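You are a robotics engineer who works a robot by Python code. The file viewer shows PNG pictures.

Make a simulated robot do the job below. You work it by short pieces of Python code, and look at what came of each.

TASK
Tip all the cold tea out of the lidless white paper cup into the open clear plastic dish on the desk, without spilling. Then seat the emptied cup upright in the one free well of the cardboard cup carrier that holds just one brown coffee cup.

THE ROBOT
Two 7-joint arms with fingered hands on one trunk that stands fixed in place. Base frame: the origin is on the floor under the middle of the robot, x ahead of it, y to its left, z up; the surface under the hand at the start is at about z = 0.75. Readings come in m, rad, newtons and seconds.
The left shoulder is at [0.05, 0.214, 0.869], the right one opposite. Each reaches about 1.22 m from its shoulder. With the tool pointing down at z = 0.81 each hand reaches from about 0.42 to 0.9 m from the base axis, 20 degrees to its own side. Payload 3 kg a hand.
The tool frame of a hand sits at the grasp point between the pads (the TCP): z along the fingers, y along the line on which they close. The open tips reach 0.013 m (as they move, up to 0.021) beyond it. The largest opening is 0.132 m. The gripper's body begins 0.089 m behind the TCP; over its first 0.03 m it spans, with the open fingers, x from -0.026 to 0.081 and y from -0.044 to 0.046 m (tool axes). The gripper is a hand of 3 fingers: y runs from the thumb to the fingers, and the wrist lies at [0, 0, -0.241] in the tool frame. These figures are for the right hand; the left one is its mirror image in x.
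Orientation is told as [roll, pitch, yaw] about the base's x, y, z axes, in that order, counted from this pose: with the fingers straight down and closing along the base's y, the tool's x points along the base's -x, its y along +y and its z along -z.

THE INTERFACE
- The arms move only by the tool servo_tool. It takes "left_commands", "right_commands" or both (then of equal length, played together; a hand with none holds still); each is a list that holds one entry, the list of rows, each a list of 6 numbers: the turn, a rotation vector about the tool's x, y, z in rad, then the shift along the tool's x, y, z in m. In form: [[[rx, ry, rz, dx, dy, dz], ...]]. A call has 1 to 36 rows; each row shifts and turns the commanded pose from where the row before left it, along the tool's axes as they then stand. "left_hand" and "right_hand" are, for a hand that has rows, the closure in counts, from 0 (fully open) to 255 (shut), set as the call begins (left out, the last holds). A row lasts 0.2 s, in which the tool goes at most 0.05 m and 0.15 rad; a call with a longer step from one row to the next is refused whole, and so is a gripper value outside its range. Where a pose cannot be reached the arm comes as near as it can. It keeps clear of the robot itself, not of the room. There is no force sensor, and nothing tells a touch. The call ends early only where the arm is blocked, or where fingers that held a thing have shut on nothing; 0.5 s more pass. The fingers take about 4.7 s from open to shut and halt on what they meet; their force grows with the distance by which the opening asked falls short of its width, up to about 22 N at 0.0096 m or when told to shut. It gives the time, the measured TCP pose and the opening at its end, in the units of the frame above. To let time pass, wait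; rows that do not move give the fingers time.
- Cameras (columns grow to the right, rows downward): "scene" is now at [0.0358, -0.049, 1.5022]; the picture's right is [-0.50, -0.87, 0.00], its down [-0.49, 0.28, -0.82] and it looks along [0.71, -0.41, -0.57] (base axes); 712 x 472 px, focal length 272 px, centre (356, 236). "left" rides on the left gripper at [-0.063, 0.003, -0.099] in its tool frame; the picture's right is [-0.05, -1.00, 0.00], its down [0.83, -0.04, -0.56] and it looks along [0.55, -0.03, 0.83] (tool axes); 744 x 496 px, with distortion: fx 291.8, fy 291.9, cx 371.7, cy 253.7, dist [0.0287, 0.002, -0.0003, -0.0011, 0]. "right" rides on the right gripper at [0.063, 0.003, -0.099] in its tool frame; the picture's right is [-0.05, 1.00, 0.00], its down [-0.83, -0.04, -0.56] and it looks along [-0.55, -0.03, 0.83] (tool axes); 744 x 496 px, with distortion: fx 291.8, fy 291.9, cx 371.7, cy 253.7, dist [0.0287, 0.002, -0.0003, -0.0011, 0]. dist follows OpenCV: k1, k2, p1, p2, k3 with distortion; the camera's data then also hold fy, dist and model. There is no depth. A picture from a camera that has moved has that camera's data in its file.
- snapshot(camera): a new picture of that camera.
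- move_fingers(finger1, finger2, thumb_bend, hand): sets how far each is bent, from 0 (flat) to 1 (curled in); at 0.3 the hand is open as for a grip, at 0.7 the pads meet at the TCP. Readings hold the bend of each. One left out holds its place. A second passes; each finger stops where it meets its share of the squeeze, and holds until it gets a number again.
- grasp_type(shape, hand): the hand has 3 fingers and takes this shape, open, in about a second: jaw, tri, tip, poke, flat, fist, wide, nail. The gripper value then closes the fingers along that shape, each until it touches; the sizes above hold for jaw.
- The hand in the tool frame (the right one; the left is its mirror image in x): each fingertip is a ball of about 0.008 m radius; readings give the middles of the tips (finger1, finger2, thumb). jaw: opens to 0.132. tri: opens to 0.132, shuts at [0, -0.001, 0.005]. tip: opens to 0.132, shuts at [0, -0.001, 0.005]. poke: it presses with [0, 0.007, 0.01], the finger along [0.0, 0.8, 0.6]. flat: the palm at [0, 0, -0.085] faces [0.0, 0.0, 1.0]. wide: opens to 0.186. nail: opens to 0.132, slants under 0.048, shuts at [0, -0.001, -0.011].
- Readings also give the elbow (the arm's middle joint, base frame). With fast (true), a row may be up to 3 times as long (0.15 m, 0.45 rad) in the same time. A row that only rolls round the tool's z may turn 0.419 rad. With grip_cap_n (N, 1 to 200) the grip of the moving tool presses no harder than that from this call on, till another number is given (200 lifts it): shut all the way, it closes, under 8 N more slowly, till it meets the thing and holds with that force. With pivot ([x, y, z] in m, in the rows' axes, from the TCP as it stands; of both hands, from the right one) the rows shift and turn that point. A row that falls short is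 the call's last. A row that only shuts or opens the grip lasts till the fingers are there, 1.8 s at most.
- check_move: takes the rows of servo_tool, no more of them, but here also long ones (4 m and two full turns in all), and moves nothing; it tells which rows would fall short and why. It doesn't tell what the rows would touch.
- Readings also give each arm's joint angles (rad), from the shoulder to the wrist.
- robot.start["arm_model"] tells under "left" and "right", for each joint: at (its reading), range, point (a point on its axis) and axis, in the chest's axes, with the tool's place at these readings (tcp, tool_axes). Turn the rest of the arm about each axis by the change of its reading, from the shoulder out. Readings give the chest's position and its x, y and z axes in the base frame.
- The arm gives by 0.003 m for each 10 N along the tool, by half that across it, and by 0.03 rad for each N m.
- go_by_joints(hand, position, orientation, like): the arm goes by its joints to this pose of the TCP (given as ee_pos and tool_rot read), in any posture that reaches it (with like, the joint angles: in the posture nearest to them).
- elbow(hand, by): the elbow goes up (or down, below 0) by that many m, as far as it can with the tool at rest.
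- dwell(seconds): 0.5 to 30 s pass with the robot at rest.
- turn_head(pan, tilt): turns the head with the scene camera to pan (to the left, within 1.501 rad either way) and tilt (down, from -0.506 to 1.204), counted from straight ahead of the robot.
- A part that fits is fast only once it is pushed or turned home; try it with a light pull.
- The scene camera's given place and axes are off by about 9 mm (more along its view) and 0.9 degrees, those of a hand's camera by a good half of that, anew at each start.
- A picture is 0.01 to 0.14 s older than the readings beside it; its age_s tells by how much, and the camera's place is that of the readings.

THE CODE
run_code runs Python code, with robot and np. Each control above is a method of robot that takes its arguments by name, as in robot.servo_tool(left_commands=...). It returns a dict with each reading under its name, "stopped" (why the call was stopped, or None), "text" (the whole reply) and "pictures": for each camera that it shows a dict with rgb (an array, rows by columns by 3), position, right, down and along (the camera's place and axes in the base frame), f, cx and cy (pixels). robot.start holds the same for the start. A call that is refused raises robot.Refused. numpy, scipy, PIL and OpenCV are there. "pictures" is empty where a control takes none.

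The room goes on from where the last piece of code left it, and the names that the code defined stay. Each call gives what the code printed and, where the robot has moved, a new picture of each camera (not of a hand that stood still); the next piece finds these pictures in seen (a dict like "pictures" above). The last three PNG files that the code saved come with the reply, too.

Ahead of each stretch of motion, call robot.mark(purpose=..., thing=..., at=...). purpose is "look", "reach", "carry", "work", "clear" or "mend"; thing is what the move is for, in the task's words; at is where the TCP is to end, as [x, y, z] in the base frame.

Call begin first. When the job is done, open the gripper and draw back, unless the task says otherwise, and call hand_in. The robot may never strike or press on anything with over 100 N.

Request:
begin()

```text
The code runs in /workdir/runs/start0.
time_s: 0.0
left_ee_pos: [0.4365, -0.0216, 1.1515]
left_tool_rot: [-0.001, -0.001, -0.477]
left_finger_gap: 0.1318
left_shape: jaw
left_bend: [0.3, 0.3, 0.3]
left_fingertips: [[-0.0122, 0.074, 0.0051], [0.0127, 0.0738, 0.0048], [-0.0002, -0.0753, 0.004]]
left_joint angles: [-0.548, 0.049, 0.0, 0.335, 0.0, 0.552, 1.641]
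left_elbow: [0.2245, 0.1076, 1.4812]
right_ee_pos: [0.4158, -0.4733, 1.1182]
right_tool_rot: [-0.001, 0.001, -0.477]
right_finger_gap: 0.1318
right_shape: jaw
right_bend: [0.3, 0.3, 0.3]
right_fingertips: [[0.0117, 0.0745, 0.0048], [-0.0117, 0.0743, 0.0055], [-0.0006, -0.0752, 0.0038]]
right_joint angles: [0.562, 0.044, 0.042, 0.368, -0.082, 0.513, -1.665]
right_elbow: [0.2097, -0.3437, 1.4705]
chest position: [-0.0002, 0.0, 0.954]
chest axes: [[1.0, 0.0, 0.0], [0.0, 1.0, 0.0], [0.0, 0.0, 1.0]]
head pan, tilt: [-0.52, 0.604]
at 0 s; pictures: scene, right, left
```

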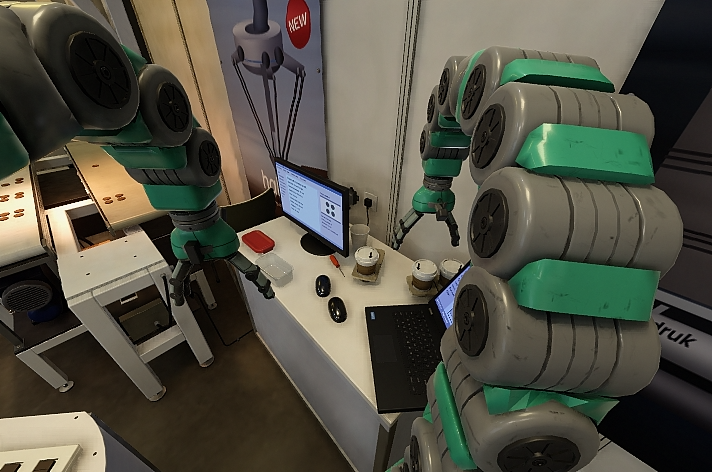

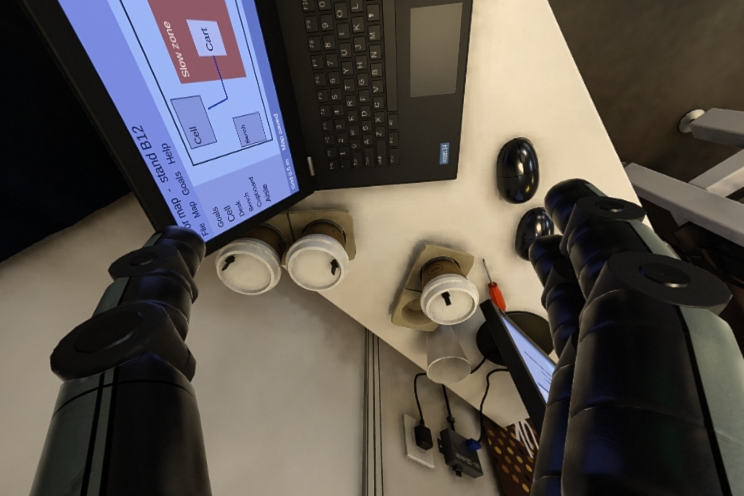

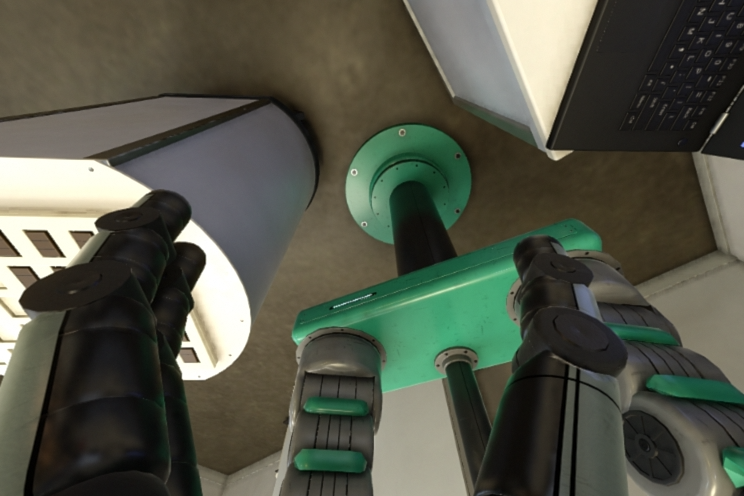

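```python
import numpy as np, cv2
from PIL import Image
s=robot.start
print(s.keys())
for k,v in s['pictures'].items():
    print(k,{a:(b if a!='rgb' else b.shape) for a,b in v.items()})
print(s['arm_model'])
def crop(p,box,sc,name):
    im=Image.fromarray(p['rgb']).crop(box); im=im.resize((im.width*sc,im.height*sc),Image.BICUBIC); im.save(name)
crop(s['pictures']['scene'],(230,150,480,340),5,'a.png')
crop(s['pictures']['right'],(340,200,560,420),5,'b.png')
```

```text
dict_keys(['stopped', 'text', 'time_s', 'left_ee_pos', 'left_tool_rot', 'left_finger_gap', 'left_shape', 'left_bend', 'left_fingertips', 'left_joint angles', 'left_elbow', 'right_ee_pos', 'right_tool_rot', 'right_finger_gap', 'right_shape', 'right_bend', 'right_fingertips', 'right_joint angles', 'right_elbow', 'chest position', 'chest axes', 'head pan, tilt', 'pictures', 'arm_model'])
scene {'position': array([ 0.0358, -0.049 ,  1.5022]), 'right': array([-0.4965, -0.8681,  0.    ]), 'down': array([-0.4934,  0.2822, -0.8227]), 'along': array([ 0.7142, -0.4084, -0.5684]), 'f': 271.5, 'cx': 356.0, 'cy': 236.0, 'age_s': 0.026, 'rgb': (472, 712, 3)}
right {'position': array([ 0.3608, -0.4419,  1.2185]), 'right': array([5.042e-01, 8.636e-01, 8.000e-04]), 'down': array([ 0.7184, -0.4199,  0.5545]), 'along': array([ 0.4792, -0.279 , -0.8321]), 'f': 291.8, 'cx': 371.7, 'cy': 253.7, 'fy': 291.9, 'dist': array([ 0.0287,  0.002 , -0.0003, -0.0011,  0.    ]), 'model': 'radial', 'age_s': 0.032, 'rgb': (496, 744, 3)}
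left {'position': array([ 0.494 , -0.0455,  1.2511]), 'right': array([-0.4119, -0.9112,  0.0011]), 'down': array([-0.7577,  0.3432,  0.5551]), 'along': array([-0.5062,  0.2279, -0.8318]), 'f': 291.8, 'cx': 371.7, 'cy': 253.7, 'fy': 291.9, 'dist': array([ 0.0287,  0.002 , -0.0003, -0.0011,  0.    ]), 'model': 'radial', 'age_s': 0.017, 'rgb': (496, 744, 3)}
{'left': {'at': [-0.54751, 0.04887, 0.00017, 0.33493, -0.00035, 0.55187, 1.64148], 'range': [[-2.46091, 2.46091], [-0.41888, 0.64577], [-0.62832, 0.62832], [-0.29671, 0.64577], [-2.86234, 2.86234], [-0.68068, 0.68068], [-3.00197, 3.00197]], 'point': [[0.05, 0.2137, -0.085], [0.0595, 0.208, 0.1511], [0.0783, 0.1965, 0.301], [0.224, 0.1078, 0.5258], [0.2884, 0.0685, 0.5322], [0.4358, -0.0213, 0.4391], [0.4358, -0.0213, 0.3791]], 'axis': [[0.0, 0.0, 1.0], [1.5616, 2.5615, 0.0], [-1.6894, 1.0299, 0.2917], [2.0819, 3.4155, -0.0017], [-0.8508, 0.5186, -0.0845], [1.5613, 2.5617, 0.0], [0.0002, -0.0001, 1.0]], 'slides': [False, False, False, False, False, False, False], 'tcp': [0.4357, -0.0212, 0.1978], 'tool_axes': [[-0.8885, 0.4589, 0.0003], [0.4589, 0.8885, 0.0], [-0.0002, 0.0001, -1.0]]}, 'right': {'at': [0.56217, 0.04363, 0.04136, 0.36844, -0.08221, 0.51243, -1.66417], 'range': [[-2.46091, 2.46091], [-0.41888, 0.64577], [-0.62832, 0.62832], [-0.29671, 0.64577], [-2.86234, 2.86234], [-0.68068, 0.68068], [-3.00197, 3.00197]], 'point': [[0.05, -0.2138, -0.085], [0.0584, -0.219, 0.1512], [0.0734, -0.2322, 0.3013], [0.2114, -0.3423, 0.516], [0.2751, -0.3831, 0.5135], [0.4159, -0.4734, 0.4058], [0.4159, -0.4734, 0.3458]], 'axis': [[0.0, 0.0, -1.0], [1.5991, 2.5383, 0.0], [1.6777, -1.057, -0.2609], [2.1614, 3.3497, 0.3281], [0.8413, -0.5395, -0.0339], [1.6195, 2.5253, -0.0001], [-0.0002, 0.0001, -1.0]], 'slides': [False, False, False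, False, False, False, False], 'tcp': [0.4159, -0.4734, 0.1645], 'tool_axes': [[-0.8885, 0.4589, 0.0002], [0.4589, 0.8885, 0.0], [-0.0002, 0.0001, -1.0]]}}
at 0 s; pictures: a.png, b.png
```

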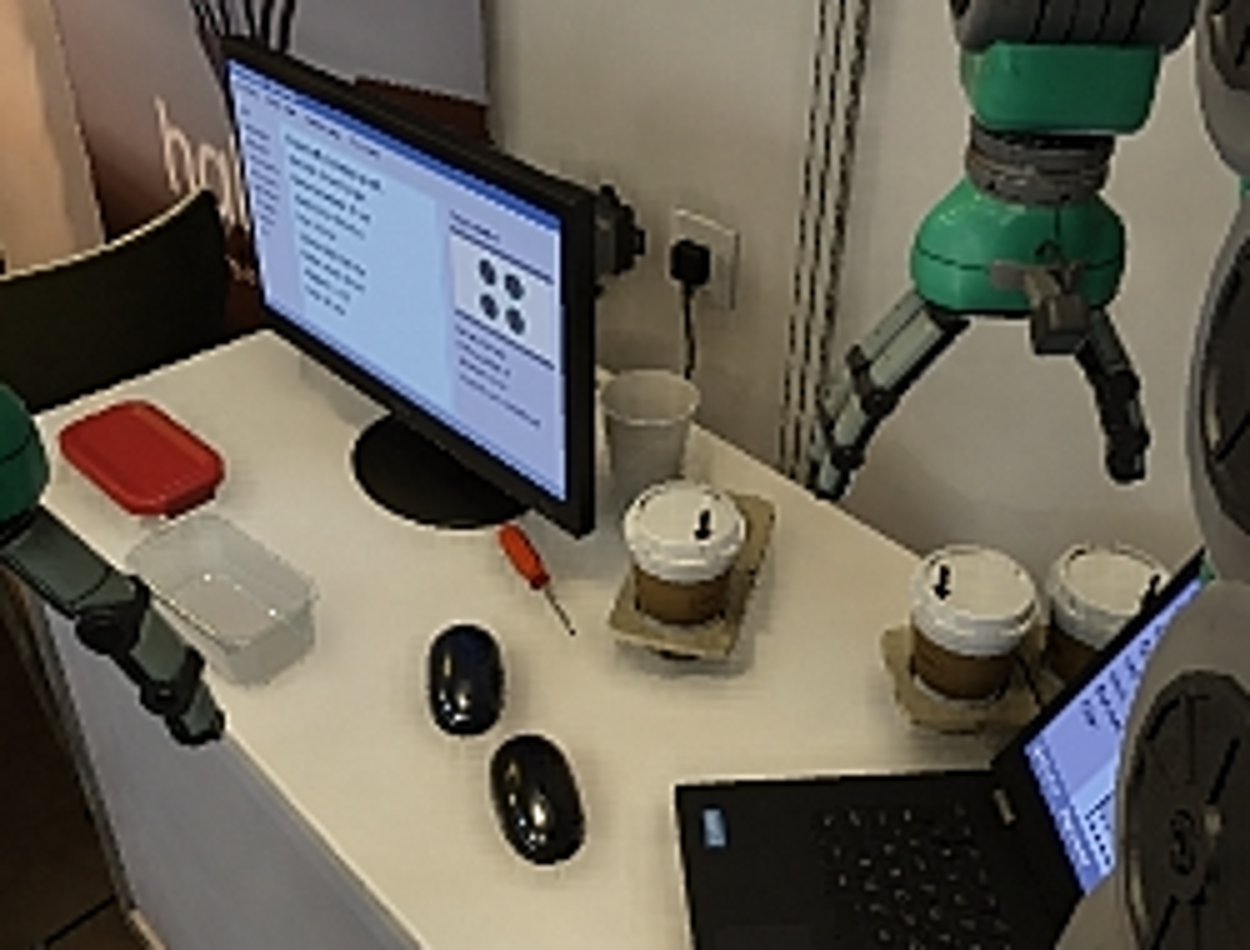

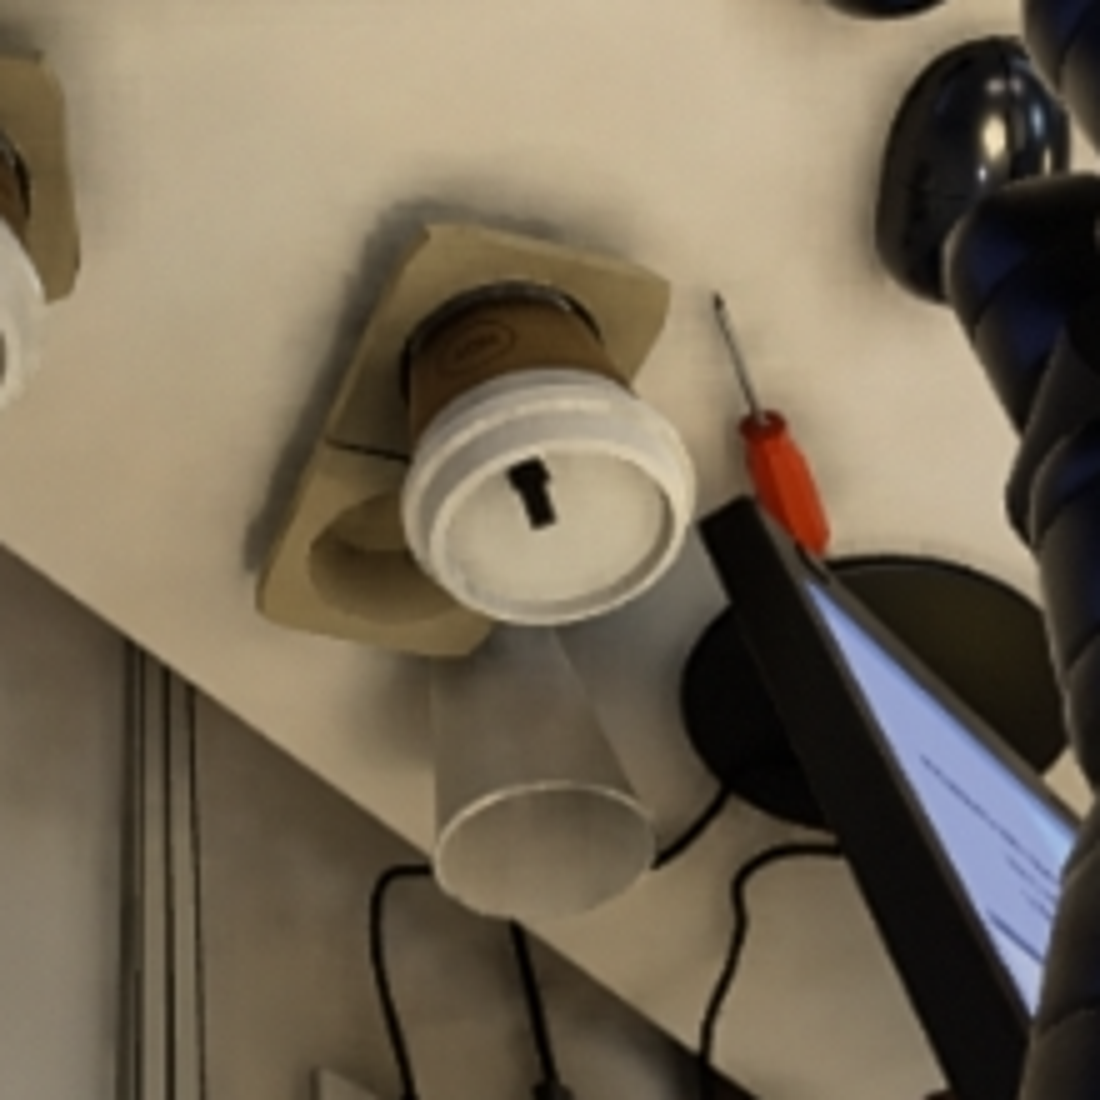

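```python
from scipy.spatial.transform import Rotation as Rot
from scipy.optimize import least_squares
np.set_printoptions(precision=4,suppress=True,linewidth=160)
def Kof(p): return np.array([[p['f'],0,p['cx']],[0,p.get('fy',p['f']),p['cy']],[0,0,1.]])
def ray(p,u,v):
    d=np.array(p.get('dist',np.zeros(5)),float)
    n=cv2.undistortPoints(np.array([[[u,v]]],float),Kof(p),d)[0,0]
    r=n[0]*np.array(p['right'])+n[1]*np.array(p['down'])+np.array(p['along'])
    return np.array(p['position']),r/np.linalg.norm(r)
def onz(p,u,v,z):
    o,r=ray(p,u,v); return o+r*(z-o[2])/r[2]
def proj(p,X):
    X=np.atleast_2d(X)-np.array(p['position'])
    M=np.array([p['right'],p['down'],p['along']])
    c=X@M.T
    uv,_=cv2.projectPoints(c.reshape(-1,1,3),np.zeros(3),np.zeros(3),Kof(p),np.array(p.get('dist',np.zeros(5)),float))
    return uv.reshape(-1,2)
def tri(*obs):
    A=np.zeros((3,3));b=np.zeros(3);R=[]
    for p,u,v in obs:
        o,r=ray(p,u,v);M=np.eye(3)-np.outer(r,r);A+=M;b+=M@o;R.append((o,M))
    X=np.linalg.solve(A,b)
    return X,[round(float(np.linalg.norm(M@(X-o))),4) for o,M in R]
S0=s['pictures']['scene'];R0=s['pictures']['right'];L0=s['pictures']['left']
a=lambda x,y:(S0,230+x/5-.5,150+y/5-.5)
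b=lambda x,y:(R0,340+x/5-.5,200+y/5-.5)
print('screwtip',tri(a(573,633),b(717,295)))
print('screw handle',tri(a(540,585),b(762,420)))
print('cup rim c',tri(a(650,396),b(545,852)))
print('lid c',tri(a(686,515),b(553,530)))
print('lid mark',tri(a(704,527),b(532,492)))
print('carrier corners',tri(a(728,650),b(430,228)),tri(a(610,628),b(669,287)),tri(a(775,500),b(258,612)))
print('mon corner',tri(a(585,537),b(730,508)))
print('laptop corner',tri(a(677,787),(R0,457,179)))
print('mouse',tri(a(538,795),(R0,518,170)))
for n,x,y in [('dish',215,580),('lid',140,455),('deskedge',420,945),('deskedge',215,720),('deskcorner',268,330),('back',700,425),('back',915,550)]:
    print(n,onz(*a(x,y),0.75),onz(*a(x,y),0.8))
```

```text
screwtip (array([ 0.771 , -0.4159,  0.731 ]), [0.0045, 0.0045])
screw handle (array([ 0.845 , -0.4209,  0.7271]), [0.0022, 0.0022])
cup rim c (array([ 0.9373, -0.5828,  0.8219]), [0.0021, 0.0021])
lid c (array([ 0.7469, -0.505 ,  0.8386]), [0.0015, 0.0015])
lid mark (array([ 0.7175, -0.5029,  0.8478]), [0.0014, 0.0014])
carrier corners (array([ 0.664 , -0.4982,  0.7614]), [0.0056, 0.0056]) (array([ 0.7363, -0.4318,  0.7572]), [0.0044, 0.0044]) (array([ 0.8432, -0.6666,  0.7255]), [0.0037, 0.0037])
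mon corner (array([ 0.8133, -0.4484,  0.7941]), [0.0, 0.0])
laptop corner (array([ 0.581 , -0.4011,  0.7449]), [0.0046, 0.0046])
mouse (array([ 0.6177, -0.3106,  0.7487]), [0.0067, 0.0067])
dish [ 0.9658 -0.1756  0.75  ] [ 0.904  -0.1672  0.8   ]
lid [ 1.181  -0.1637  0.75  ] [ 1.1049 -0.1561  0.8   ]
deskedge [ 0.5541 -0.191   0.75  ] [ 0.5196 -0.1816  0.8   ]
deskedge [ 0.808  -0.1317  0.75  ] [ 0.7567 -0.1262  0.8   ]
deskcorner [ 1.3503 -0.3411  0.75  ] [ 1.263  -0.3217  0.8   ]
back [ 0.9593 -0.6535  0.75  ] [ 0.8979 -0.6133  0.8   ]
back [ 0.704 -0.713  0.75 ] [ 0.6596 -0.6689  0.8   ]
at 0 s; pictures: none, as the robot has not moved
```

```python
R_ref=np.diag([-1.,1,-1])
def Rtool(rpy): return Rot.from_euler('xyz',rpy).as_matrix()@R_ref
def rpy_of(R): return Rot.from_matrix(R@R_ref.T).as_euler('xyz')
print(Rtool(s['right_tool_rot']))
from PIL import ImageDraw
def overlay(p,box,sc,name,pts=(),lines=(),gamma=1):
    arr=p['rgb']
    if gamma!=1: arr=(255*(arr/255.)**gamma).astype(np.uint8)
    im=Image.fromarray(arr).crop(box); im=im.resize((im.width*sc,im.height*sc),Image.BICUBIC)
    d=ImageDraw.Draw(im)
    T=lambda X:(proj(p,X)+.5-np.array(box[:2]))*sc
    for X in pts:
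        u,v=T(X)[0]; d.ellipse([u-3,v-3,u+3,v+3],fill=(255,0,0))
    for L in lines:
        d.line([tuple(q) for q in T(np.array(L))],fill=(0,255,255),width=1)
    im.save(name)
def tips(r,h): return [np.array(r[h+'_ee_pos'])+Rtool(r[h+'_tool_rot'])@np.array(t) for t in r[h+'_fingertips']]
overlay(S0,(150,170,480,320),4,'a.png',tips(s,'left')+tips(s,'right'),gamma=.7)
overlay(R0,(0,0,744,496),2,'b.png',tips(s,'right'),gamma=.7)
print(robot.check_move(right_commands=[[[0,0,0,-0.1,0,0]]]))
print([m for m in dir(robot) if not m.startswith('_')])
```

```text
[[-0.8884  0.4591 -0.0013]
 [ 0.4591  0.8884 -0.0004]
 [ 0.001  -0.001  -1.    ]]
{'stopped': None, 'text': 'every row is in reach\nright fingertips at the last pose, as now bent (base frame): [[0.528, -0.448, 1.113], [0.549, -0.459, 1.113], [0.47, -0.586, 1.114]]', 'every row is in reach': '', 'right fingertips at the last pose, as now bent (base frame)': [[0.528, -0.448, 1.113], [0.549, -0.459, 1.113], [0.47, -0.586, 1.114]], 'pictures': {}}
['Refused', 'start']
at 0 s; pictures: scene, a.png, b.png
```

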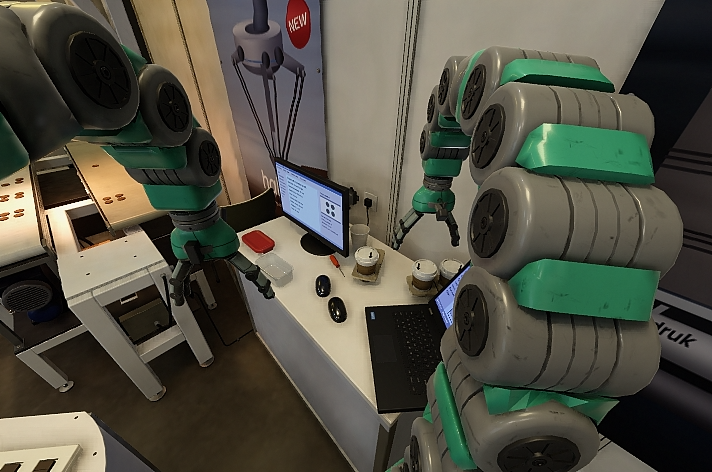

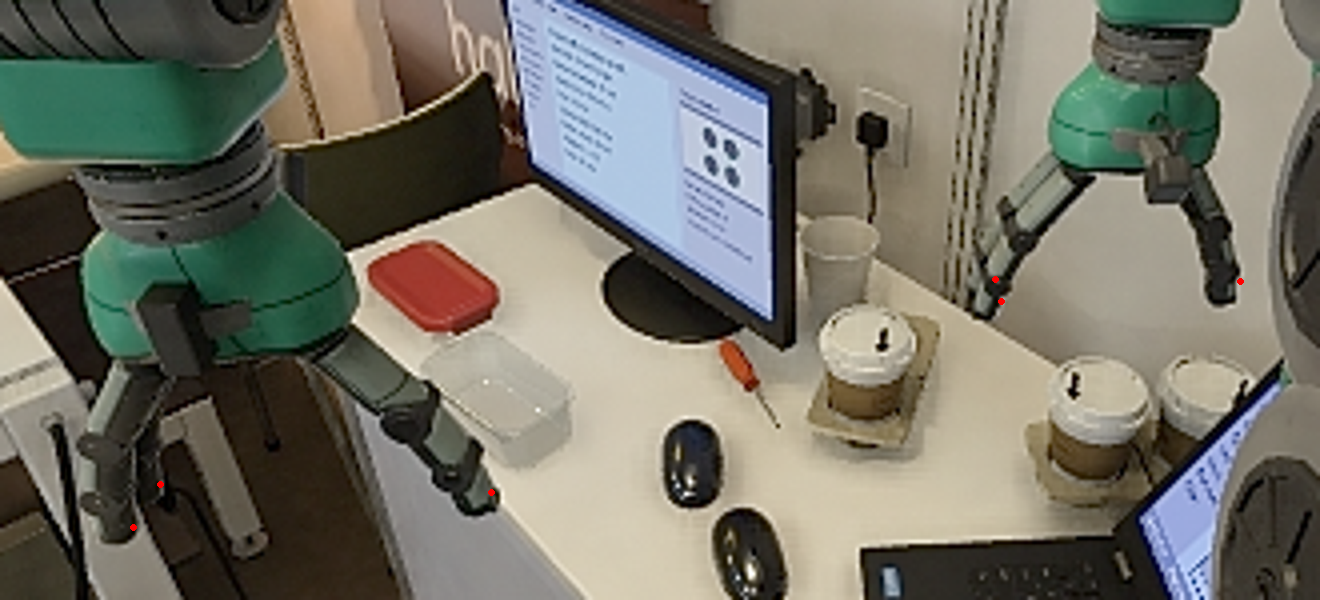

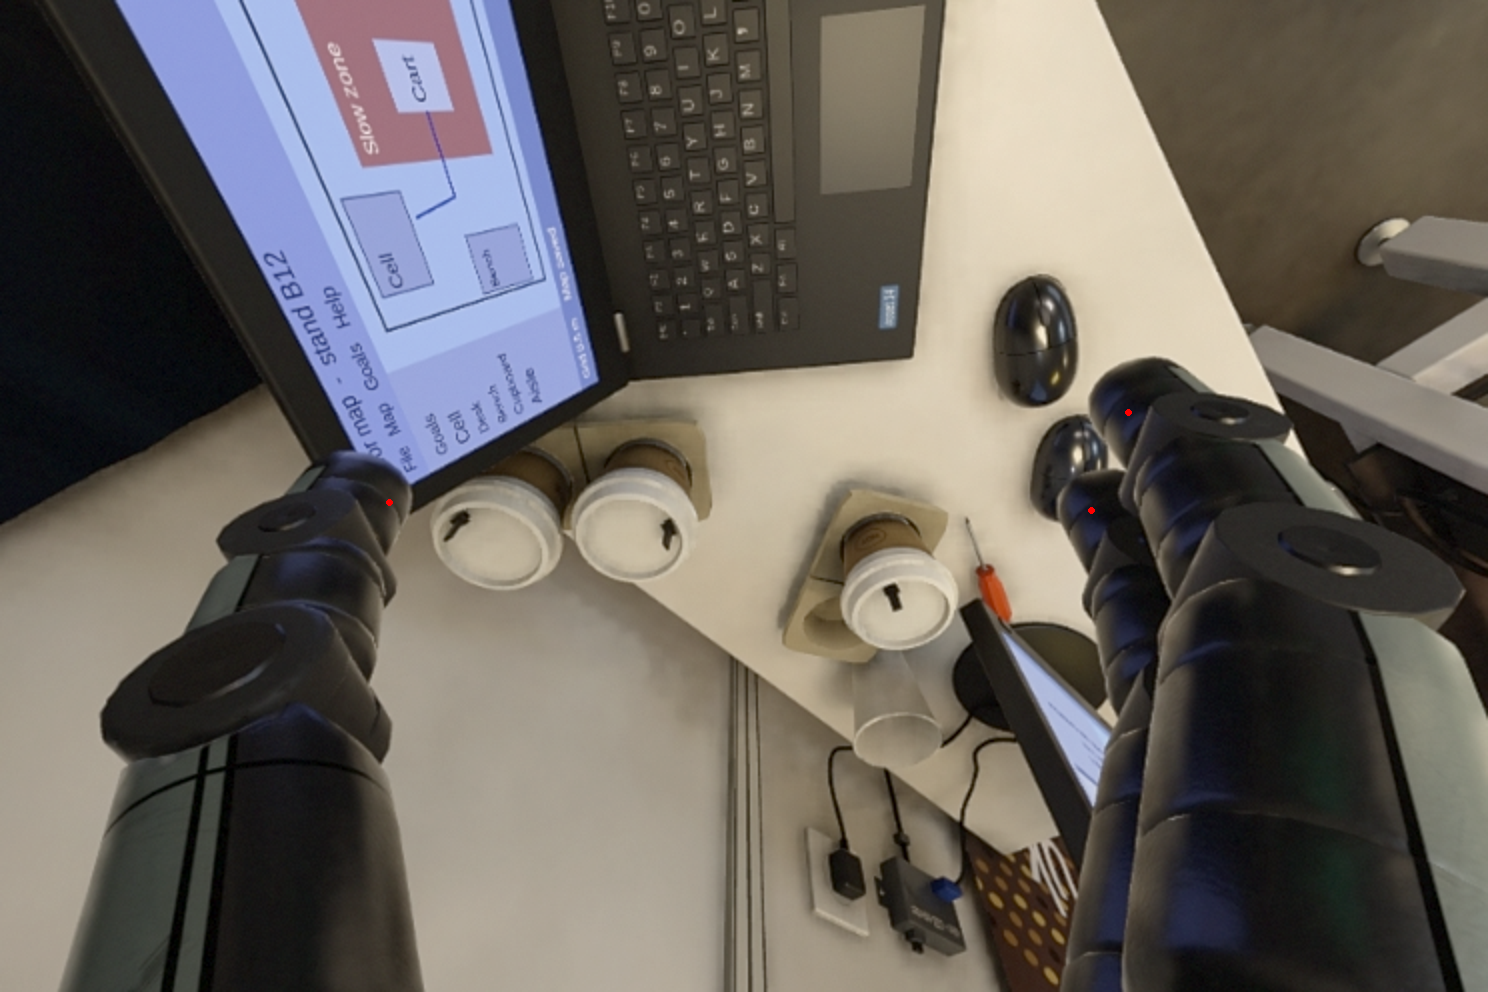

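```python
def adj(p,x):
    q=dict(p); M=np.array([p['right'],p['down'],p['along']]).T
    M2=M@Rot.from_rotvec(x[:3]).as_matrix()
    q['right'],q['down'],q['along']=M2.T; q['position']=np.array(p['position'])+M@x[3:6]; return q
tp=np.array(tips(s,'left')+tips(s,'right'))
print((proj(S0,tp)+.5-[150,170])*4)
A_=lambda x,y:(230+x/5-.5,150+y/5-.5)
B_=lambda x,y:(340+x/5-.5,200+y/5-.5)
C_=lambda x,y:(x/2-.5,y/2-.5)
D_=lambda x,y:(150+x/4-.5,170+y/4-.5)
pairs={'screwtip':(A_(573,633),B_(717,295)),'screwh':(A_(540,585),B_(762,420)),'rim':(A_(650,396),B_(545,852)),'lid':(A_(686,515),B_(553,530)),
'mark':(A_(704,527),B_(532,492)),'cc1':(A_(728,650),B_(430,228)),'cc2':(A_(610,628),B_(669,287)),'cc3':(A_(775,500),B_(258,612)),'mon':(A_(585,537),B_(730,508)),
'lap':(A_(677,787),C_(913,356)),'sticker':(A_(714,827),C_(889,306)),'hinge':(A_(1003,806),C_(623,331)),'mark2':(A_(942,584),C_(668,533)),'mark3':(A_(1152,590),C_(457,525)),
'plug':(A_(690,262),C_(848,880)),'sock':(A_(738,228),C_(812,912)),'sock2':(A_(673,205),C_(868,935)),'scr':(A_(566,502),C_(1003,626)),'lapscr':(A_(1025,748),C_(599,381))}
pp=(proj(S0,tp)+.5-[150,170])*4
tobs=[]
for act,pre in [((117,527),(133,527)),((477,497),(491,492)),((984,308),(1001,301)),((1222,292),(1240,281))]:
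    i=np.argmin(np.linalg.norm(pp-pre,axis=1)); tobs.append((tp[i],D_(*act)))
names=list(pairs)
X0=np.array([tri((S0,*pairs[n][0]),(R0,*pairs[n][1]))[0] for n in names])
def res(x):
    S=adj(S0,x[:6]);R=adj(R0,x[6:12]);X=x[12:].reshape(-1,3)
    r=[x[:3]/.01,x[3:6]/.006,x[6:9]/.006,x[9:12]/.003]
    r.append((proj(S,X)-[pairs[n][0] for n in names]).ravel()/.6)
    r.append((proj(R,X)-[pairs[n][1] for n in names]).ravel()/1.)
    for P,uv in tobs: r.append((proj(S,P)[0]-uv)/.8)
    return np.concatenate(r)
sol=least_squares(res,np.r_[np.zeros(12),X0.ravel()],loss='soft_l1')
print(sol.x[:12]); 
for n,X in zip(names,sol.x[12:].reshape(-1,3)): print(n,X)
xs=sol.x[:6];xr=sol.x[6:12];S=adj(S0,xs);R=adj(R0,xr)
crop(S0,(235,220,315,300),12,'a.png')
```

```text
[[ 160.1548  484.7901]
 [ 133.5194  527.0579]
 [ 491.8273  492.1929]
 [1001.7087  301.1244]
 [ 995.2973  279.6128]
 [1240.0963  281.5962]]
[ 0.0028  0.0123 -0.0092  0.0008 -0.0021 -0.0047  0.0002  0.0041  0.0006  0.0031 -0.0001  0.0008]
screwtip [ 0.7368 -0.4141  0.7692]
screwh [ 0.8038 -0.4182  0.7683]
rim [ 0.8718 -0.5616  0.8705]
lid [ 0.705  -0.4938  0.8799]
mark [ 0.6784 -0.492   0.8883]
cc1 [ 0.6341 -0.4903  0.8017]
cc2 [ 0.7039 -0.4289  0.7945]
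cc3 [ 0.7676 -0.6267  0.8017]
mon [ 0.7723 -0.4432  0.8336]
lap [ 0.5622 -0.4018  0.7741]
sticker [ 0.5165 -0.4036  0.7787]
hinge [ 0.4322 -0.5808  0.7843]
mark2 [ 0.5472 -0.6074  0.8829]
mark3 [ 0.4648 -0.7225  0.8912]
plug [ 0.9984 -0.6803  0.9164]
sock [ 0.9739 -0.7148  0.9488]
sock2 [ 1.037  -0.6825  0.9537]
scr [ 0.7746 -0.429   0.8683]
lapscr [ 0.4485 -0.6097  0.8098]
at 0 s; pictures: a.png
```

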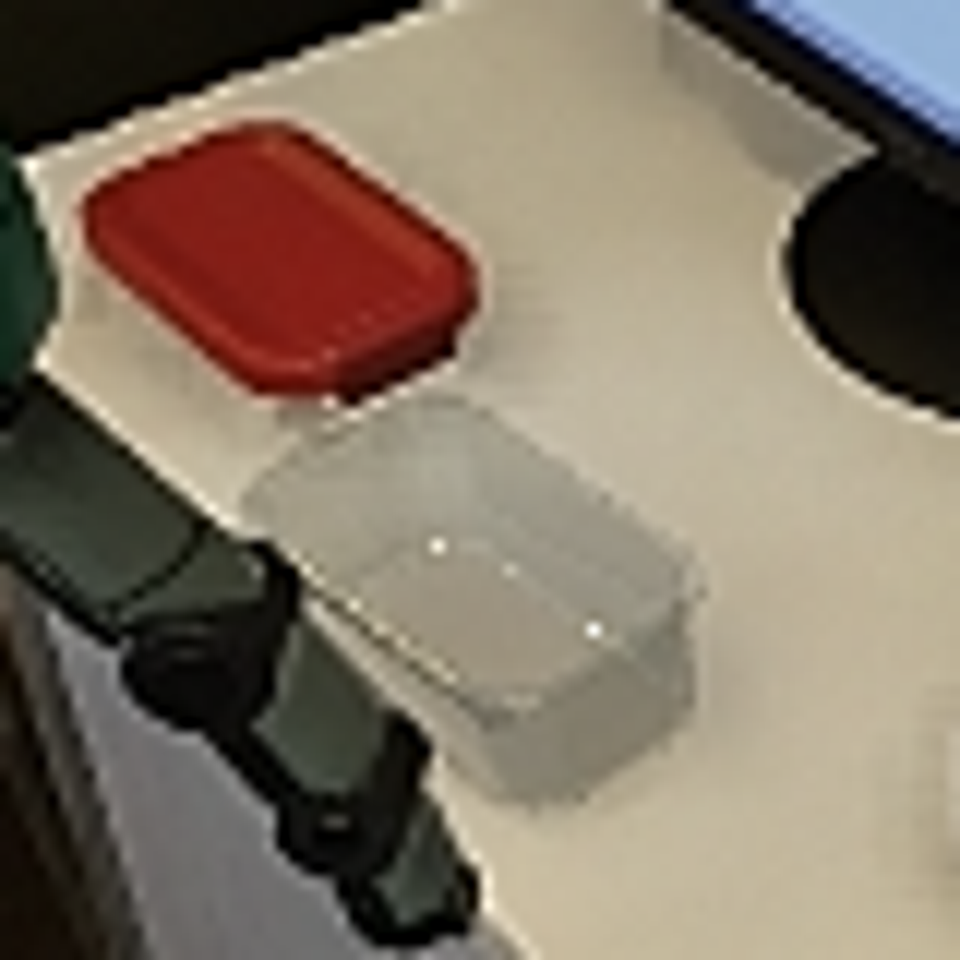

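```python
def res2(x):
    X=x[12:].reshape(-1,3)
    return np.r_[res(x),(X[0,2]-.755)/.003,(X[1,2]-.76)/.003]
sol=least_squares(res2,sol.x)
print(sol.x[:12]); PT=dict(zip(names,sol.x[12:].reshape(-1,3)))
for n,X in PT.items(): print(n,X)
xs=sol.x[:6];xr=sol.x[6:12];S=adj(S0,xs);R=adj(R0,xr)
E_=lambda x,y:(235+x/12-.5,220+y/12-.5)
for q in [(238,500),(435,390),(712,580),(505,730)]: print('dish',onz(S,*E_(*q),.8))
for q in [(530,810),(700,705)]: print('dishbase',onz(S,*E_(*q),.75))
for q in [(75,215),(260,115),(490,280),(290,405)]: print('red',onz(S,*E_(*q),.81))
for n,x,y in [('deskedge',420,945),('deskedge',215,720),('deskcorner',268,330),('back',700,425),('back',915,550)]: print(n,onz(S,*A_(x,y),0.75))
for q in [(640,587),(850,745),(1100,0),(1245,325)]: print('edgeR',onz(R,*C_(*q),.75))
print('mon far bottom',onz(S,*A_(262,320),PT['mon'][2]))
for z in [1.0,1.03,1.06,1.09,1.12]: print('montop',onz(S,*A_(590,195),z),onz(S,*A_(225,38),z))
for q in [(433,860),(655,845),(545,783),(545,920)]: print('rim',onz(R,*B_(*q),PT['rim'][2]))
for q in [(308,565),(390,492),(400,622)]: print('well',onz(R,*B_(*q),.785))
for z in [.93,.96,.99]: print('laptop top',onz(R,*C_(315,465),z),onz(R,*C_(35,0),z))
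```

```text
[ 0.0012  0.0113 -0.0091  0.0016 -0.0029 -0.0052  0.0009  0.0023  0.0011  0.0027  0.0008  0.0035]
screwtip [ 0.7467 -0.417   0.7567]
screwh [ 0.8106 -0.4206  0.7603]
rim [ 0.8788 -0.5655  0.8641]
lid [ 0.7092 -0.4965  0.8749]
mark [ 0.6823 -0.4947  0.8835]
cc1 [ 0.6375 -0.4928  0.7964]
cc2 [ 0.708  -0.4311  0.7889]
cc3 [ 0.7736 -0.6314  0.7944]
mon [ 0.7776 -0.4456  0.8274]
lap [ 0.5648 -0.4036  0.7691]
sticker [ 0.5188 -0.4053  0.774 ]
hinge [ 0.4336 -0.5834  0.7802]
mark2 [ 0.5496 -0.6104  0.8787]
mark3 [ 0.4661 -0.7253  0.8883]
plug [ 1.0056 -0.685   0.9107]
sock [ 0.983  -0.721   0.9427]
sock2 [ 1.0462 -0.688   0.9479]
scr [ 0.7795 -0.4313  0.863 ]
lapscr [ 0.45   -0.6124  0.8059]
dish [ 0.96   -0.1242  0.8   ]
dish [ 0.9875 -0.198   0.8   ]
dish [ 0.8446 -0.2487  0.8   ]
dish [ 0.8089 -0.1699  0.8   ]
dishbase [ 0.824  -0.1748  0.75  ]
dishbase [ 0.8439 -0.2383  0.75  ]
red [ 1.1426 -0.1089  0.81  ]
red [ 1.1784 -0.1846  0.81  ]
red [ 1.0284 -0.2309  0.81  ]
red [ 0.9897 -0.1504  0.81  ]
deskedge [ 0.5489 -0.2037  0.75  ]
deskedge [ 0.8022 -0.1448  0.75  ]
deskcorner [ 1.3442 -0.3568  0.75  ]
back [ 0.9587 -0.6733  0.75  ]
back [ 0.7026 -0.7344  0.75  ]
edgeR [ 0.6631 -0.7403  0.75  ]
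edgeR [ 1.023  -0.6635  0.75  ]
edgeR [ 0.4261 -0.2291  0.75  ]
edgeR [ 0.6825 -0.1715  0.75  ]
mon far bottom [ 1.2323 -0.3262  0.8274]
montop [ 1.0052 -0.5754  1.    ] [ 1.5662 -0.413   1.    ]
montop [ 0.9477 -0.5443  1.03  ] [ 1.4755 -0.3915  1.03  ]
montop [ 0.8902 -0.5132  1.06  ] [ 1.3849 -0.37    1.06  ]
montop [ 0.8328 -0.4821  1.09  ] [ 1.2943 -0.3484  1.09  ]
montop [ 0.7753 -0.451   1.12  ] [ 1.2036 -0.3269  1.12  ]
rim [ 0.8618 -0.6056  0.8641]
rim [ 0.8964 -0.5269  0.8641]
rim [ 0.8399 -0.5496  0.8641]
rim [ 0.9211 -0.5827  0.8641]
well [ 0.768 -0.605  0.785]
well [ 0.7488 -0.5589  0.785 ]
well [ 0.8173 -0.5867  0.785 ]
laptop top [ 0.385  -0.7252  0.93  ] [ 0.2135 -0.6442  0.93  ]
laptop top [ 0.3829 -0.6954  0.96  ] [ 0.2294 -0.6229  0.96  ]
laptop top [ 0.3807 -0.6656  0.99  ] [ 0.2452 -0.6015  0.99  ]
at 0 s; pictures: none, as the robot has not moved
```

```python
from scipy.spatial.transform import Slerp
rad=np.radians
def Rg(yaw,al):
    y,a_=rad(yaw),rad(al); f=np.array([np.cos(y),np.sin(y),0]);U=np.array([0,0,1.])
    z=np.cos(a_)*f-np.sin(a_)*U; x=np.sin(a_)*f+np.cos(a_)*U
    return np.array([x,np.cross(z,x),z]).T
def rows_of(cur,poses):
    p,Rm=cur;out=[]
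    for q,Q in poses:
        out.append([float(v) for v in np.r_[Rot.from_matrix(Rm.T@Q).as_rotvec(),Rm.T@(np.array(q)-p)]]);p,Rm=np.array(q),Q
    return out
def pose(r): return np.array(r['right_ee_pos']),Rtool(r['right_tool_rot'])
cur=pose(s)
def chk(poses):
    r=robot.check_move(right_commands=[rows_of(cur,poses)]); return r['text']
Rz=lambda d:Rot.from_euler('z',d,degrees=True).as_matrix()
def first(n,p1,yaw,al,ease=True):
    out=[];y0=np.degrees(-0.477)
    for t in np.arange(1,n+1)/n:
        u=(t-np.sin(2*np.pi*t)/(2*np.pi)*.7) if ease else t
        out.append((cur[0]+(np.array(p1)-cur[0])*u, Rg(y0+(yaw-y0)*u,90+(al-90)*u)@Rz(-180*(1-u))))
    return out
for al in [50,55,60]:
  for yaw in [0,8]:
    P=first(6,[.68,-.57,1.03],yaw,al,False)+[([.80,-.58,.95],Rg(yaw,al)),([.885,-.566,.835],Rg(yaw,al))]
    print(al,yaw,chk(P))
```

```text
50 0 every row is in reach
right fingertips at the last pose, as now bent (base frame): [[0.898, -0.64, 0.84], [0.879, -0.64, 0.824], [0.888, -0.491, 0.833]]
50 8 every row is in reach
right fingertips at the last pose, as now bent (base frame): [[0.908, -0.637, 0.839], [0.89, -0.64, 0.824], [0.877, -0.491, 0.832]]
55 0 every row is in reach
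right fingertips at the last pose, as now bent (base frame): [[0.898, -0.64, 0.838], [0.878, -0.64, 0.824], [0.888, -0.491, 0.832]]
55 8 every row is in reach
right fingertips at the last pose, as now bent (base frame): [[0.908, -0.637, 0.838], [0.889, -0.64, 0.825], [0.877, -0.491, 0.832]]
60 0 every row is in reach
right fingertips at the last pose, as now bent (base frame): [[0.898, -0.64, 0.837], [0.878, -0.64, 0.825], [0.887, -0.491, 0.832]]
60 8 every row is in reach
right fingertips at the last pose, as now bent (base frame): [[0.908, -0.637, 0.837], [0.888, -0.64, 0.825], [0.877, -0.491, 0.832]]
at 0 s; pictures: scene
```

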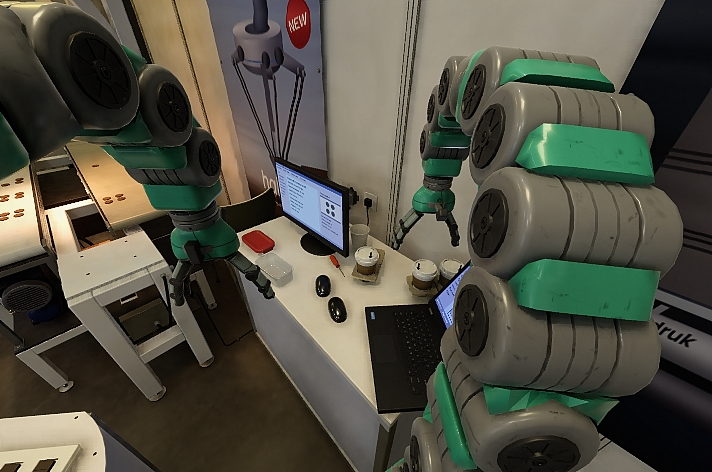

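```python
U=np.array([0,0,1.])
dirv=lambda d:np.array([np.cos(rad(d)),np.sin(rad(d)),0])
def pourpose(lip,Pd,th,al,beta,h=.028,r=.043,off=np.zeros(3)):
    R_=Rg(Pd-beta,al);p=dirv(Pd);T=Rot.from_rotvec(np.cross(U,p)*rad(th)).as_matrix()
    return np.array(lip)-T@(h*U+r*p+R_@off),T@R_
AM=s['arm_model']['right']
def fk(q):
    Rm=np.eye(3);t=np.zeros(3);pts=[]
    for i in range(7):
        pt=np.array(AM['point'][i]);pts.append(Rm@pt+t+[0,0,.954])
        Ri=Rot.from_rotvec(np.array(AM['axis'][i])*(q[i]-AM['at'][i])).as_matrix()
        t=Rm@(pt-Ri@pt)+t;Rm=Rm@Ri
    return Rm@np.array(AM['tcp'])+t+[0,0,.954],Rm@np.array(AM['tool_axes']).T,np.array(pts)
sc_=np.linalg.norm(AM['axis'],axis=1);rg=np.array(AM['range'])
def ik(p,Q,q0):
    f=lambda q:np.r_[(fk(q)[0]-p)*100,Rot.from_matrix(fk(q)[1].T@Q).as_rotvec()*30,(q-q0)*sc_*.1]
    o=least_squares(f,np.clip(q0,rg[:,0]+1e-4,rg[:,1]-1e-4),bounds=(rg[:,0],rg[:,1]));return o.x,np.linalg.norm(o.fun[:6])
al=55;beta=45
P=first(6,[.68,-.57,1.03],5,al,False)+[([.80,-.58,.95],Rg(5,al)),([.885,-.566,.835],Rg(5,al)),([.84,-.58,1.0],Rg(5,al)),([.68,-.55,1.02],Rg(5,al)),([.66,-.40,1.02],Rg(20,al)),([.75,-.25,.98],Rg(35,al))]
for Pd,th,z in [(100,15,.97),(125,30,.95),(145,45,.92),(160,60,.88),(165,75,.85),(165,90,.84),(165,105,.84),(165,115,.84)]:
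    P.append(pourpose([.91,-.19,z],Pd,th,al,beta))
print(chk(P))
q=np.array(AM['at'])
for p_,Q in P:
    q,e=ik(np.array(p_),Q,q);print(np.array(p_),np.round(np.degrees(q*sc_)),round(e,3),fk(q)[2][3],fk(q)[2][5])
```

```text
right hand would fall short: row 19, 20 (row 19: joint 3, 5 at its end (1 is at the shoulder); short by 0.013 m and 0.262 rad; another posture of the arm reaches the last pose)
right fingertips at the last pose, as now bent (base frame): [[0.913, -0.127, 0.93], [0.916, -0.142, 0.948], [0.929, -0.248, 0.844]]
[ 0.4598 -0.4894  1.1035] [ 34.  11.   1.  82.   0.  82. -72.] 0.0 [ 0.236  -0.3468  1.4573] [ 0.437  -0.4802  1.3435]
[ 0.5039 -0.5055  1.0888] [ 36.  15.  -2.  78.   6.  76. -50.] 0.0 [ 0.2575 -0.3579  1.4411] [ 0.4571 -0.4916  1.3251]
[ 0.5479 -0.5216  1.0741] [ 38.  20.  -3.  74.  11.  71. -27.] 0.0 [ 0.2764 -0.3754  1.4208] [ 0.4767 -0.5076  1.3042]
[ 0.5919 -0.5378  1.0594] [39. 25. -3. 69. 16. 67. -5.] 0.0 [ 0.2934 -0.3989  1.3952] [ 0.4969 -0.5281  1.281 ]
[ 0.636  -0.5539  1.0447] [40. 31. -2. 61. 21. 65. 16.] 0.0 [ 0.3091 -0.4265  1.3619] [ 0.5184 -0.5531  1.2554]
[ 0.68 -0.57  1.03] [40. 39.  1. 51. 25. 67. 39.] 0.0 [ 0.3252 -0.4553  1.3172] [ 0.5421 -0.582   1.2277]
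[ 0.8  -0.58  0.95] [30. 66.  6. -1. 19. 84. 53.] 2.493 [ 0.4025 -0.4485  1.1268] [ 0.6374 -0.5741  1.1415]
[ 0.885 -0.566  0.835] [26. 76.  5. -1. 18. 68. 55.] 8.455 [ 0.4186 -0.4177  1.0556] [ 0.6615 -0.5236  1.0249]
[ 0.84 -0.58  1.  ] [28. 63.  6. -1. 18. 83. 56.] 5.609 [ 0.4087 -0.4354  1.1502] [ 0.6457 -0.5542  1.18  ]
[ 0.68 -0.55  1.02] [30. 37. 15. 55. 15. 63. 39.] 0.001 [ 0.325  -0.447   1.3213] [ 0.5422 -0.5621  1.2177]
[ 0.66 -0.4   1.02] [22. 28. 18. 77. 15. 53. 30.] 0.0 [ 0.3148 -0.4018  1.3686] [ 0.53   -0.4473  1.2177]
[ 0.75 -0.25  0.98] [ 8. 39. 13. 60. 21. 59. 29.] 0.0 [ 0.4036 -0.3216  1.3073] [ 0.6366 -0.3294  1.1777]
[ 0.9185 -0.238   0.9541] [ 4. 65.  5. -1. 15. 87. 27.] 7.694 [ 0.4697 -0.2686  1.1333] [ 0.7354 -0.2833  1.1519]
[ 0.9394 -0.232   0.9473] [ 3. 66.  4. -1. 11. 85.  0.] 9.24 [ 0.4717 -0.2534  1.1291] [ 0.7378 -0.2637  1.1449]
[ 0.9511 -0.2188  0.9306] [  2.  68.   4.  -2.  10.  77. -23.] 8.074 [ 0.4732 -0.2437  1.1139] [ 0.7398 -0.2488  1.1198]
[ 0.953  -0.2056  0.9032] [  2.  72.   4.  -1.  15.  67. -44.] 5.614 [ 0.4726 -0.2465  1.0867] [ 0.7391 -0.2469  1.0757]
[ 0.9469 -0.1999  0.8843] [  2.  76.   5.  -1.  20.  54. -57.] 2.421 [ 0.4697 -0.2511  1.0565] [ 0.7348 -0.2466  1.0275]
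[ 0.937  -0.1972  0.883 ] [  2.  87.   4. -17.  22.  48. -62.] 0.001 [ 0.4542 -0.2496  0.9827] [ 0.7208 -0.2406  0.9808]
[ 0.9254 -0.1941  0.8888] [  4.  97.   2. -32.  24.  38. -68.] 0.0 [ 0.4256 -0.2491  0.9132] [ 0.6911 -0.2327  0.9321]
[ 0.917  -0.1919  0.8908] [ 11.  99.  -5. -26.  42.  23. -90.] 0.007 [ 0.4147 -0.2683  0.8988] [ 0.6786 -0.2293  0.896 ]
at 0 s; pictures: scene
```

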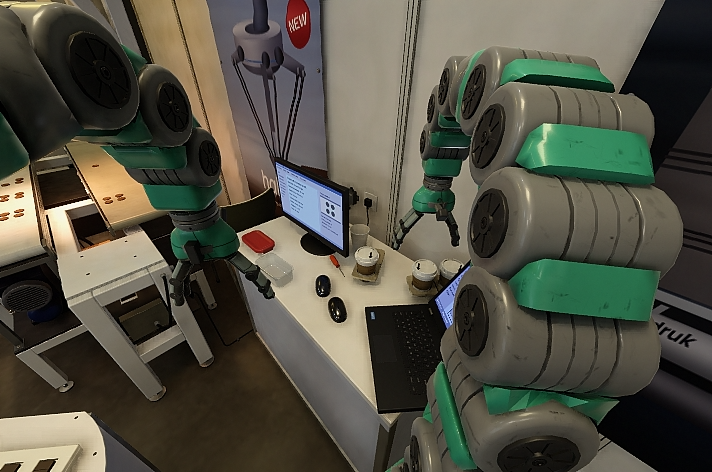

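```python
Lk=.0758
def rv(ax,a_): return Rot.from_rotvec(np.array(ax,float)*a_).as_matrix()
def rY(a_): c,s_=np.cos(a_),np.sin(a_); return np.array([[c,0,s_],[0,1,0],[-s_,0,c]])
def rX(a_): c,s_=np.cos(a_),np.sin(a_); return np.array([[1,0,0],[0,c,-s_],[0,s_,c]])
def rZ(a_): c,s_=np.cos(a_),np.sin(a_); return np.array([[c,-s_,0],[s_,c,0],[0,0,1]])
def fk0(q):
    p=np.array([.05,-.2138,.954]);M=rZ(-q[0]);pts=[];ax=[]
    for n,f,a_,L_,k in [(3,rY,q[1],Lk,1),(2,rX,q[2],Lk,0),(4,rY,q[3],Lk,1),(1,rZ,q[4],.0655,2),(2,rY,q[5],Lk,1),(1,rY,q[5],.2413,1)]:
        for i in range(n):
            pts.append(p);ax.append(M[:,k]);M=M@f(a_);p=p+M[:,2]*L_
    return p,M@rZ(q[6]),np.array(pts),np.array(ax)
o=fk0(AM['at']);Roff=o[1].T@np.array(AM['tool_axes']).T
Roff=Rot.from_matrix(Roff).as_matrix()
print(o[0],o[2][[2,4,8,9,12]]-[0,0,.954]-np.array(AM['point'])[1:6],Roff)
def fk(q):
    o=fk0(q);return o[0],o[1]@Roff,o[2],o[3]
def ik(p,Q,q0):
    def f(q):
        o=fk(q);return np.r_[(o[0]-p)*100,Rot.from_matrix(o[1].T@Q).as_rotvec()*30,(q-q0)*.1]
    o=least_squares(f,np.clip(q0,rg[:,0]+1e-4,rg[:,1]-1e-4),bounds=(rg[:,0],rg[:,1]));return o.x,np.linalg.norm(o.fun[:6])
def sim(P,q,show=0):
    q=np.array(q,float)
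    for i,(p_,Q) in enumerate(P):
        q,e=ik(np.array(p_),Q,q)
        if i>=show: print(np.array(p_),np.round(np.degrees(q*sc_)),round(e,3),fk(q)[2][8],fk(q)[2][12])
    return q
sim(P,AM['at'])
```

```text
[ 0.416  -0.4735  1.1187] [[-0.     -0.0001  0.    ]
 [ 0.0001 -0.0001  0.0002]
 [ 0.0001 -0.0001  0.0003]
 [ 0.0002 -0.0002  0.0002]
 [ 0.0003 -0.0002  0.0002]] [[ 0.     -1.     -0.0001]
 [ 1.      0.     -0.0005]
 [ 0.0005 -0.0001  1.    ]]
[ 0.4598 -0.4894  1.1035] [ 36.  10.  -2.  85.   3.  79. -74.] 0.0 [ 0.2366 -0.3389  1.4607] [ 0.4372 -0.4803  1.3436]
[ 0.5039 -0.5055  1.0888] [ 39.  13.  -6.  86.  11.  71. -53.] 0.0 [ 0.2594 -0.3436  1.448 ] [ 0.4571 -0.4917  1.3251]
[ 0.5479 -0.5216  1.0741] [ 41.  16.  -9.  85.  19.  64. -32.] 0.0 [ 0.2802 -0.3566  1.4327] [ 0.4767 -0.5077  1.3042]
[ 0.5919 -0.5378  1.0594] [ 43.  20. -11.  84.  26.  58. -13.] 0.0 [ 0.2996 -0.378   1.4146] [ 0.4968 -0.5283  1.2809]
[ 0.636  -0.5539  1.0447] [ 44.  25. -10.  81.  33.  53.   7.] 0.0 [ 0.3184 -0.4071  1.3929] [ 0.5183 -0.5532  1.2554]
[ 0.68 -0.57  1.03] [44. 32. -8. 76. 40. 51. 26.] 0.0 [ 0.3374 -0.4421  1.366 ] [ 0.542  -0.5821  1.2276]
[ 0.8  -0.58  0.95] [ 43.  52. -14.  51.  37.  51.  38.] 0.0 [ 0.4348 -0.4731  1.2696] [ 0.662  -0.5921  1.1476]
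[ 0.885 -0.566  0.835] [ 39.  73. -14.  29.  28.  49.  47.] 0.0 [ 0.5049 -0.483   1.1481] [ 0.747  -0.5781  1.0326]
[ 0.84 -0.58  1.  ] [ 40.  59. -10.  29.  27.  64.  49.] 0.0 [ 0.4559 -0.478   1.2634] [ 0.702  -0.5921  1.1976]
[ 0.68 -0.55  1.02] [35. 30.  6. 81. 26. 45. 31.] 0.0 [ 0.3277 -0.4445  1.3659] [ 0.542  -0.5621  1.2176]
[ 0.66 -0.4   1.02] [25. 21. 10. 98. 26. 41. 23.] 0.0 [ 0.3071 -0.385   1.3877] [ 0.5299 -0.4474  1.2176]
[ 0.75 -0.25  0.98] [11. 32.  7. 86. 30. 43. 20.] 0.0 [ 0.4061 -0.3174  1.3476] [ 0.6366 -0.3295  1.1776]
[ 0.9185 -0.238   0.9541] [10. 70. -2. 10. 18. 81. 24.] 0.0 [ 0.5621 -0.29    1.2138] [ 0.8296 -0.2979  1.1703]
[ 0.9394 -0.232   0.9473] [  5.  84.   1. -21.  13.  96.   1.] 0.076 [ 0.5886 -0.271   1.153 ] [ 0.8502 -0.2766  1.1671]
[ 0.9511 -0.2188  0.9306] [  6. 103.  -2. -58.  12. 107. -18.] 0.0 [ 0.5961 -0.2633  1.0573] [ 0.8372 -0.2586  1.1396]
[ 0.953  -0.2056  0.9032] [ 41. 111. -59. -50. -12.  87. -33.] 0.001 [ 0.547  -0.2839  1.0206] [ 0.8047 -0.2559  1.0869]
[ 0.9469 -0.1999  0.8843] [ 57.  65. -72.  24.  42.  24. -52.] 0.005 [ 0.4925 -0.2935  1.1321] [ 0.7617 -0.2516  1.0301]
[ 0.937  -0.1972  0.883 ] [  45.   51.  -72.   61.  163.   22. -166.] 0.006 [ 0.4777 -0.2219  1.14  ] [ 0.7209 -0.2407  0.981 ]
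[ 0.9254 -0.1941  0.8888] [  47.   50.  -72.   64.  164.   33. -172.] 6.046 [ 0.4745 -0.2377  1.1417] [ 0.7157 -0.2655  0.9845]
[ 0.917  -0.1919  0.8908] [  47.   47.  -72.   68.  164.   40. -172.] 10.409 [ 0.4693 -0.2391  1.1491] [ 0.7078 -0.2779  0.9933]
at 0 s; pictures: none, as the robot has not moved
```

```python
def prof(n,k=3):
    w=np.minimum(np.minimum(np.arange(n)+1,n-np.arange(n))/(k+1.),1);return np.cumsum(w)/w.sum()
y0=np.degrees(-0.477);p1=np.array([.68,-.575,1.03])
P=[(cur[0]+(p1-cur[0])*u,Rg(y0+(5-y0)*u,90-35*u)@Rz(-180*(1-u))) for u in prof(23)]
def stats(P):
    r=np.array(rows_of(cur,P));return len(r),np.linalg.norm(r[:,:3],axis=1).max(),np.linalg.norm(r[:,3:],axis=1).max()
def go(P,**kw):
    global cur,last
    last=robot.servo_tool(right_commands=[rows_of(cur,P)],**kw)
    m=pose(last)
    print('stopped',last['stopped'],'t',last['time_s'],'pos',m[0],'err',m[0]-P[-1][0],Rot.from_matrix(m[1]@P[-1][1].T).as_rotvec(),'gap',last['right_finger_gap'],'q',np.round(np.degrees(np.array(last['right_joint angles'])*sc_)))
    cur=(np.array(P[-1][0]),P[-1][1]) if last['stopped'] is None else m
    return last
print(stats(P))
robot.mark(purpose='reach',thing='lidless white paper cup',at=[.88,-.566,.838])
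r1=go(P)
print(r1['text'])
```

```text
(23, np.float64(0.13726913788779502), np.float64(0.014825971300390466))
stopped None t 5.1 pos [ 0.6807 -0.5767  1.0298] err [ 0.0007 -0.0017 -0.0002] [ 0.001  -0.0021 -0.0001] gap 0.1318 q [45. 32. -8. 75. 40. 52. 26.]
time_s: 5.1
left_ee_pos: [0.4365, -0.0216, 1.1515]
left_tool_rot: [-0.001, -0.001, -0.477]
left_finger_gap: 0.1318
left_shape: jaw
left_bend: [0.3, 0.3, 0.3]
left_fingertips: [[-0.0122, 0.074, 0.0051], [0.0127, 0.0738, 0.0048], [-0.0002, -0.0753, 0.004]]
left_joint angles: [-0.548, 0.049, 0.0, 0.335, 0.0, 0.552, 1.641]
left_elbow: [0.2245, 0.1076, 1.4812]
right_ee_pos: [0.6807, -0.5767, 1.0298]
right_tool_rot: [-0.001, 0.613, -3.055]
right_finger_gap: 0.1318
right_shape: jaw
right_bend: [0.3, 0.3, 0.3]
right_fingertips: [[0.0117, 0.0745, 0.0048], [-0.0117, 0.0743, 0.0055], [-0.0006, -0.0752, 0.0038]]
right_joint angles: [0.785, 0.188, -0.068, 0.326, 0.691, 0.304, 0.461]
right_elbow: [0.3367, -0.4489, 1.3647]
right joints allow a turn about the tool's z of: [2.618, -3.84]
chest position: [-0.0002, 0.0, 0.954]
chest axes: [[1.0, 0.0, 0.0], [0.0, 1.0, 0.0], [0.0, 0.0, 1.0]]
head pan, tilt: [-0.52, 0.604]
at 5 s; pictures: scene, right
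```

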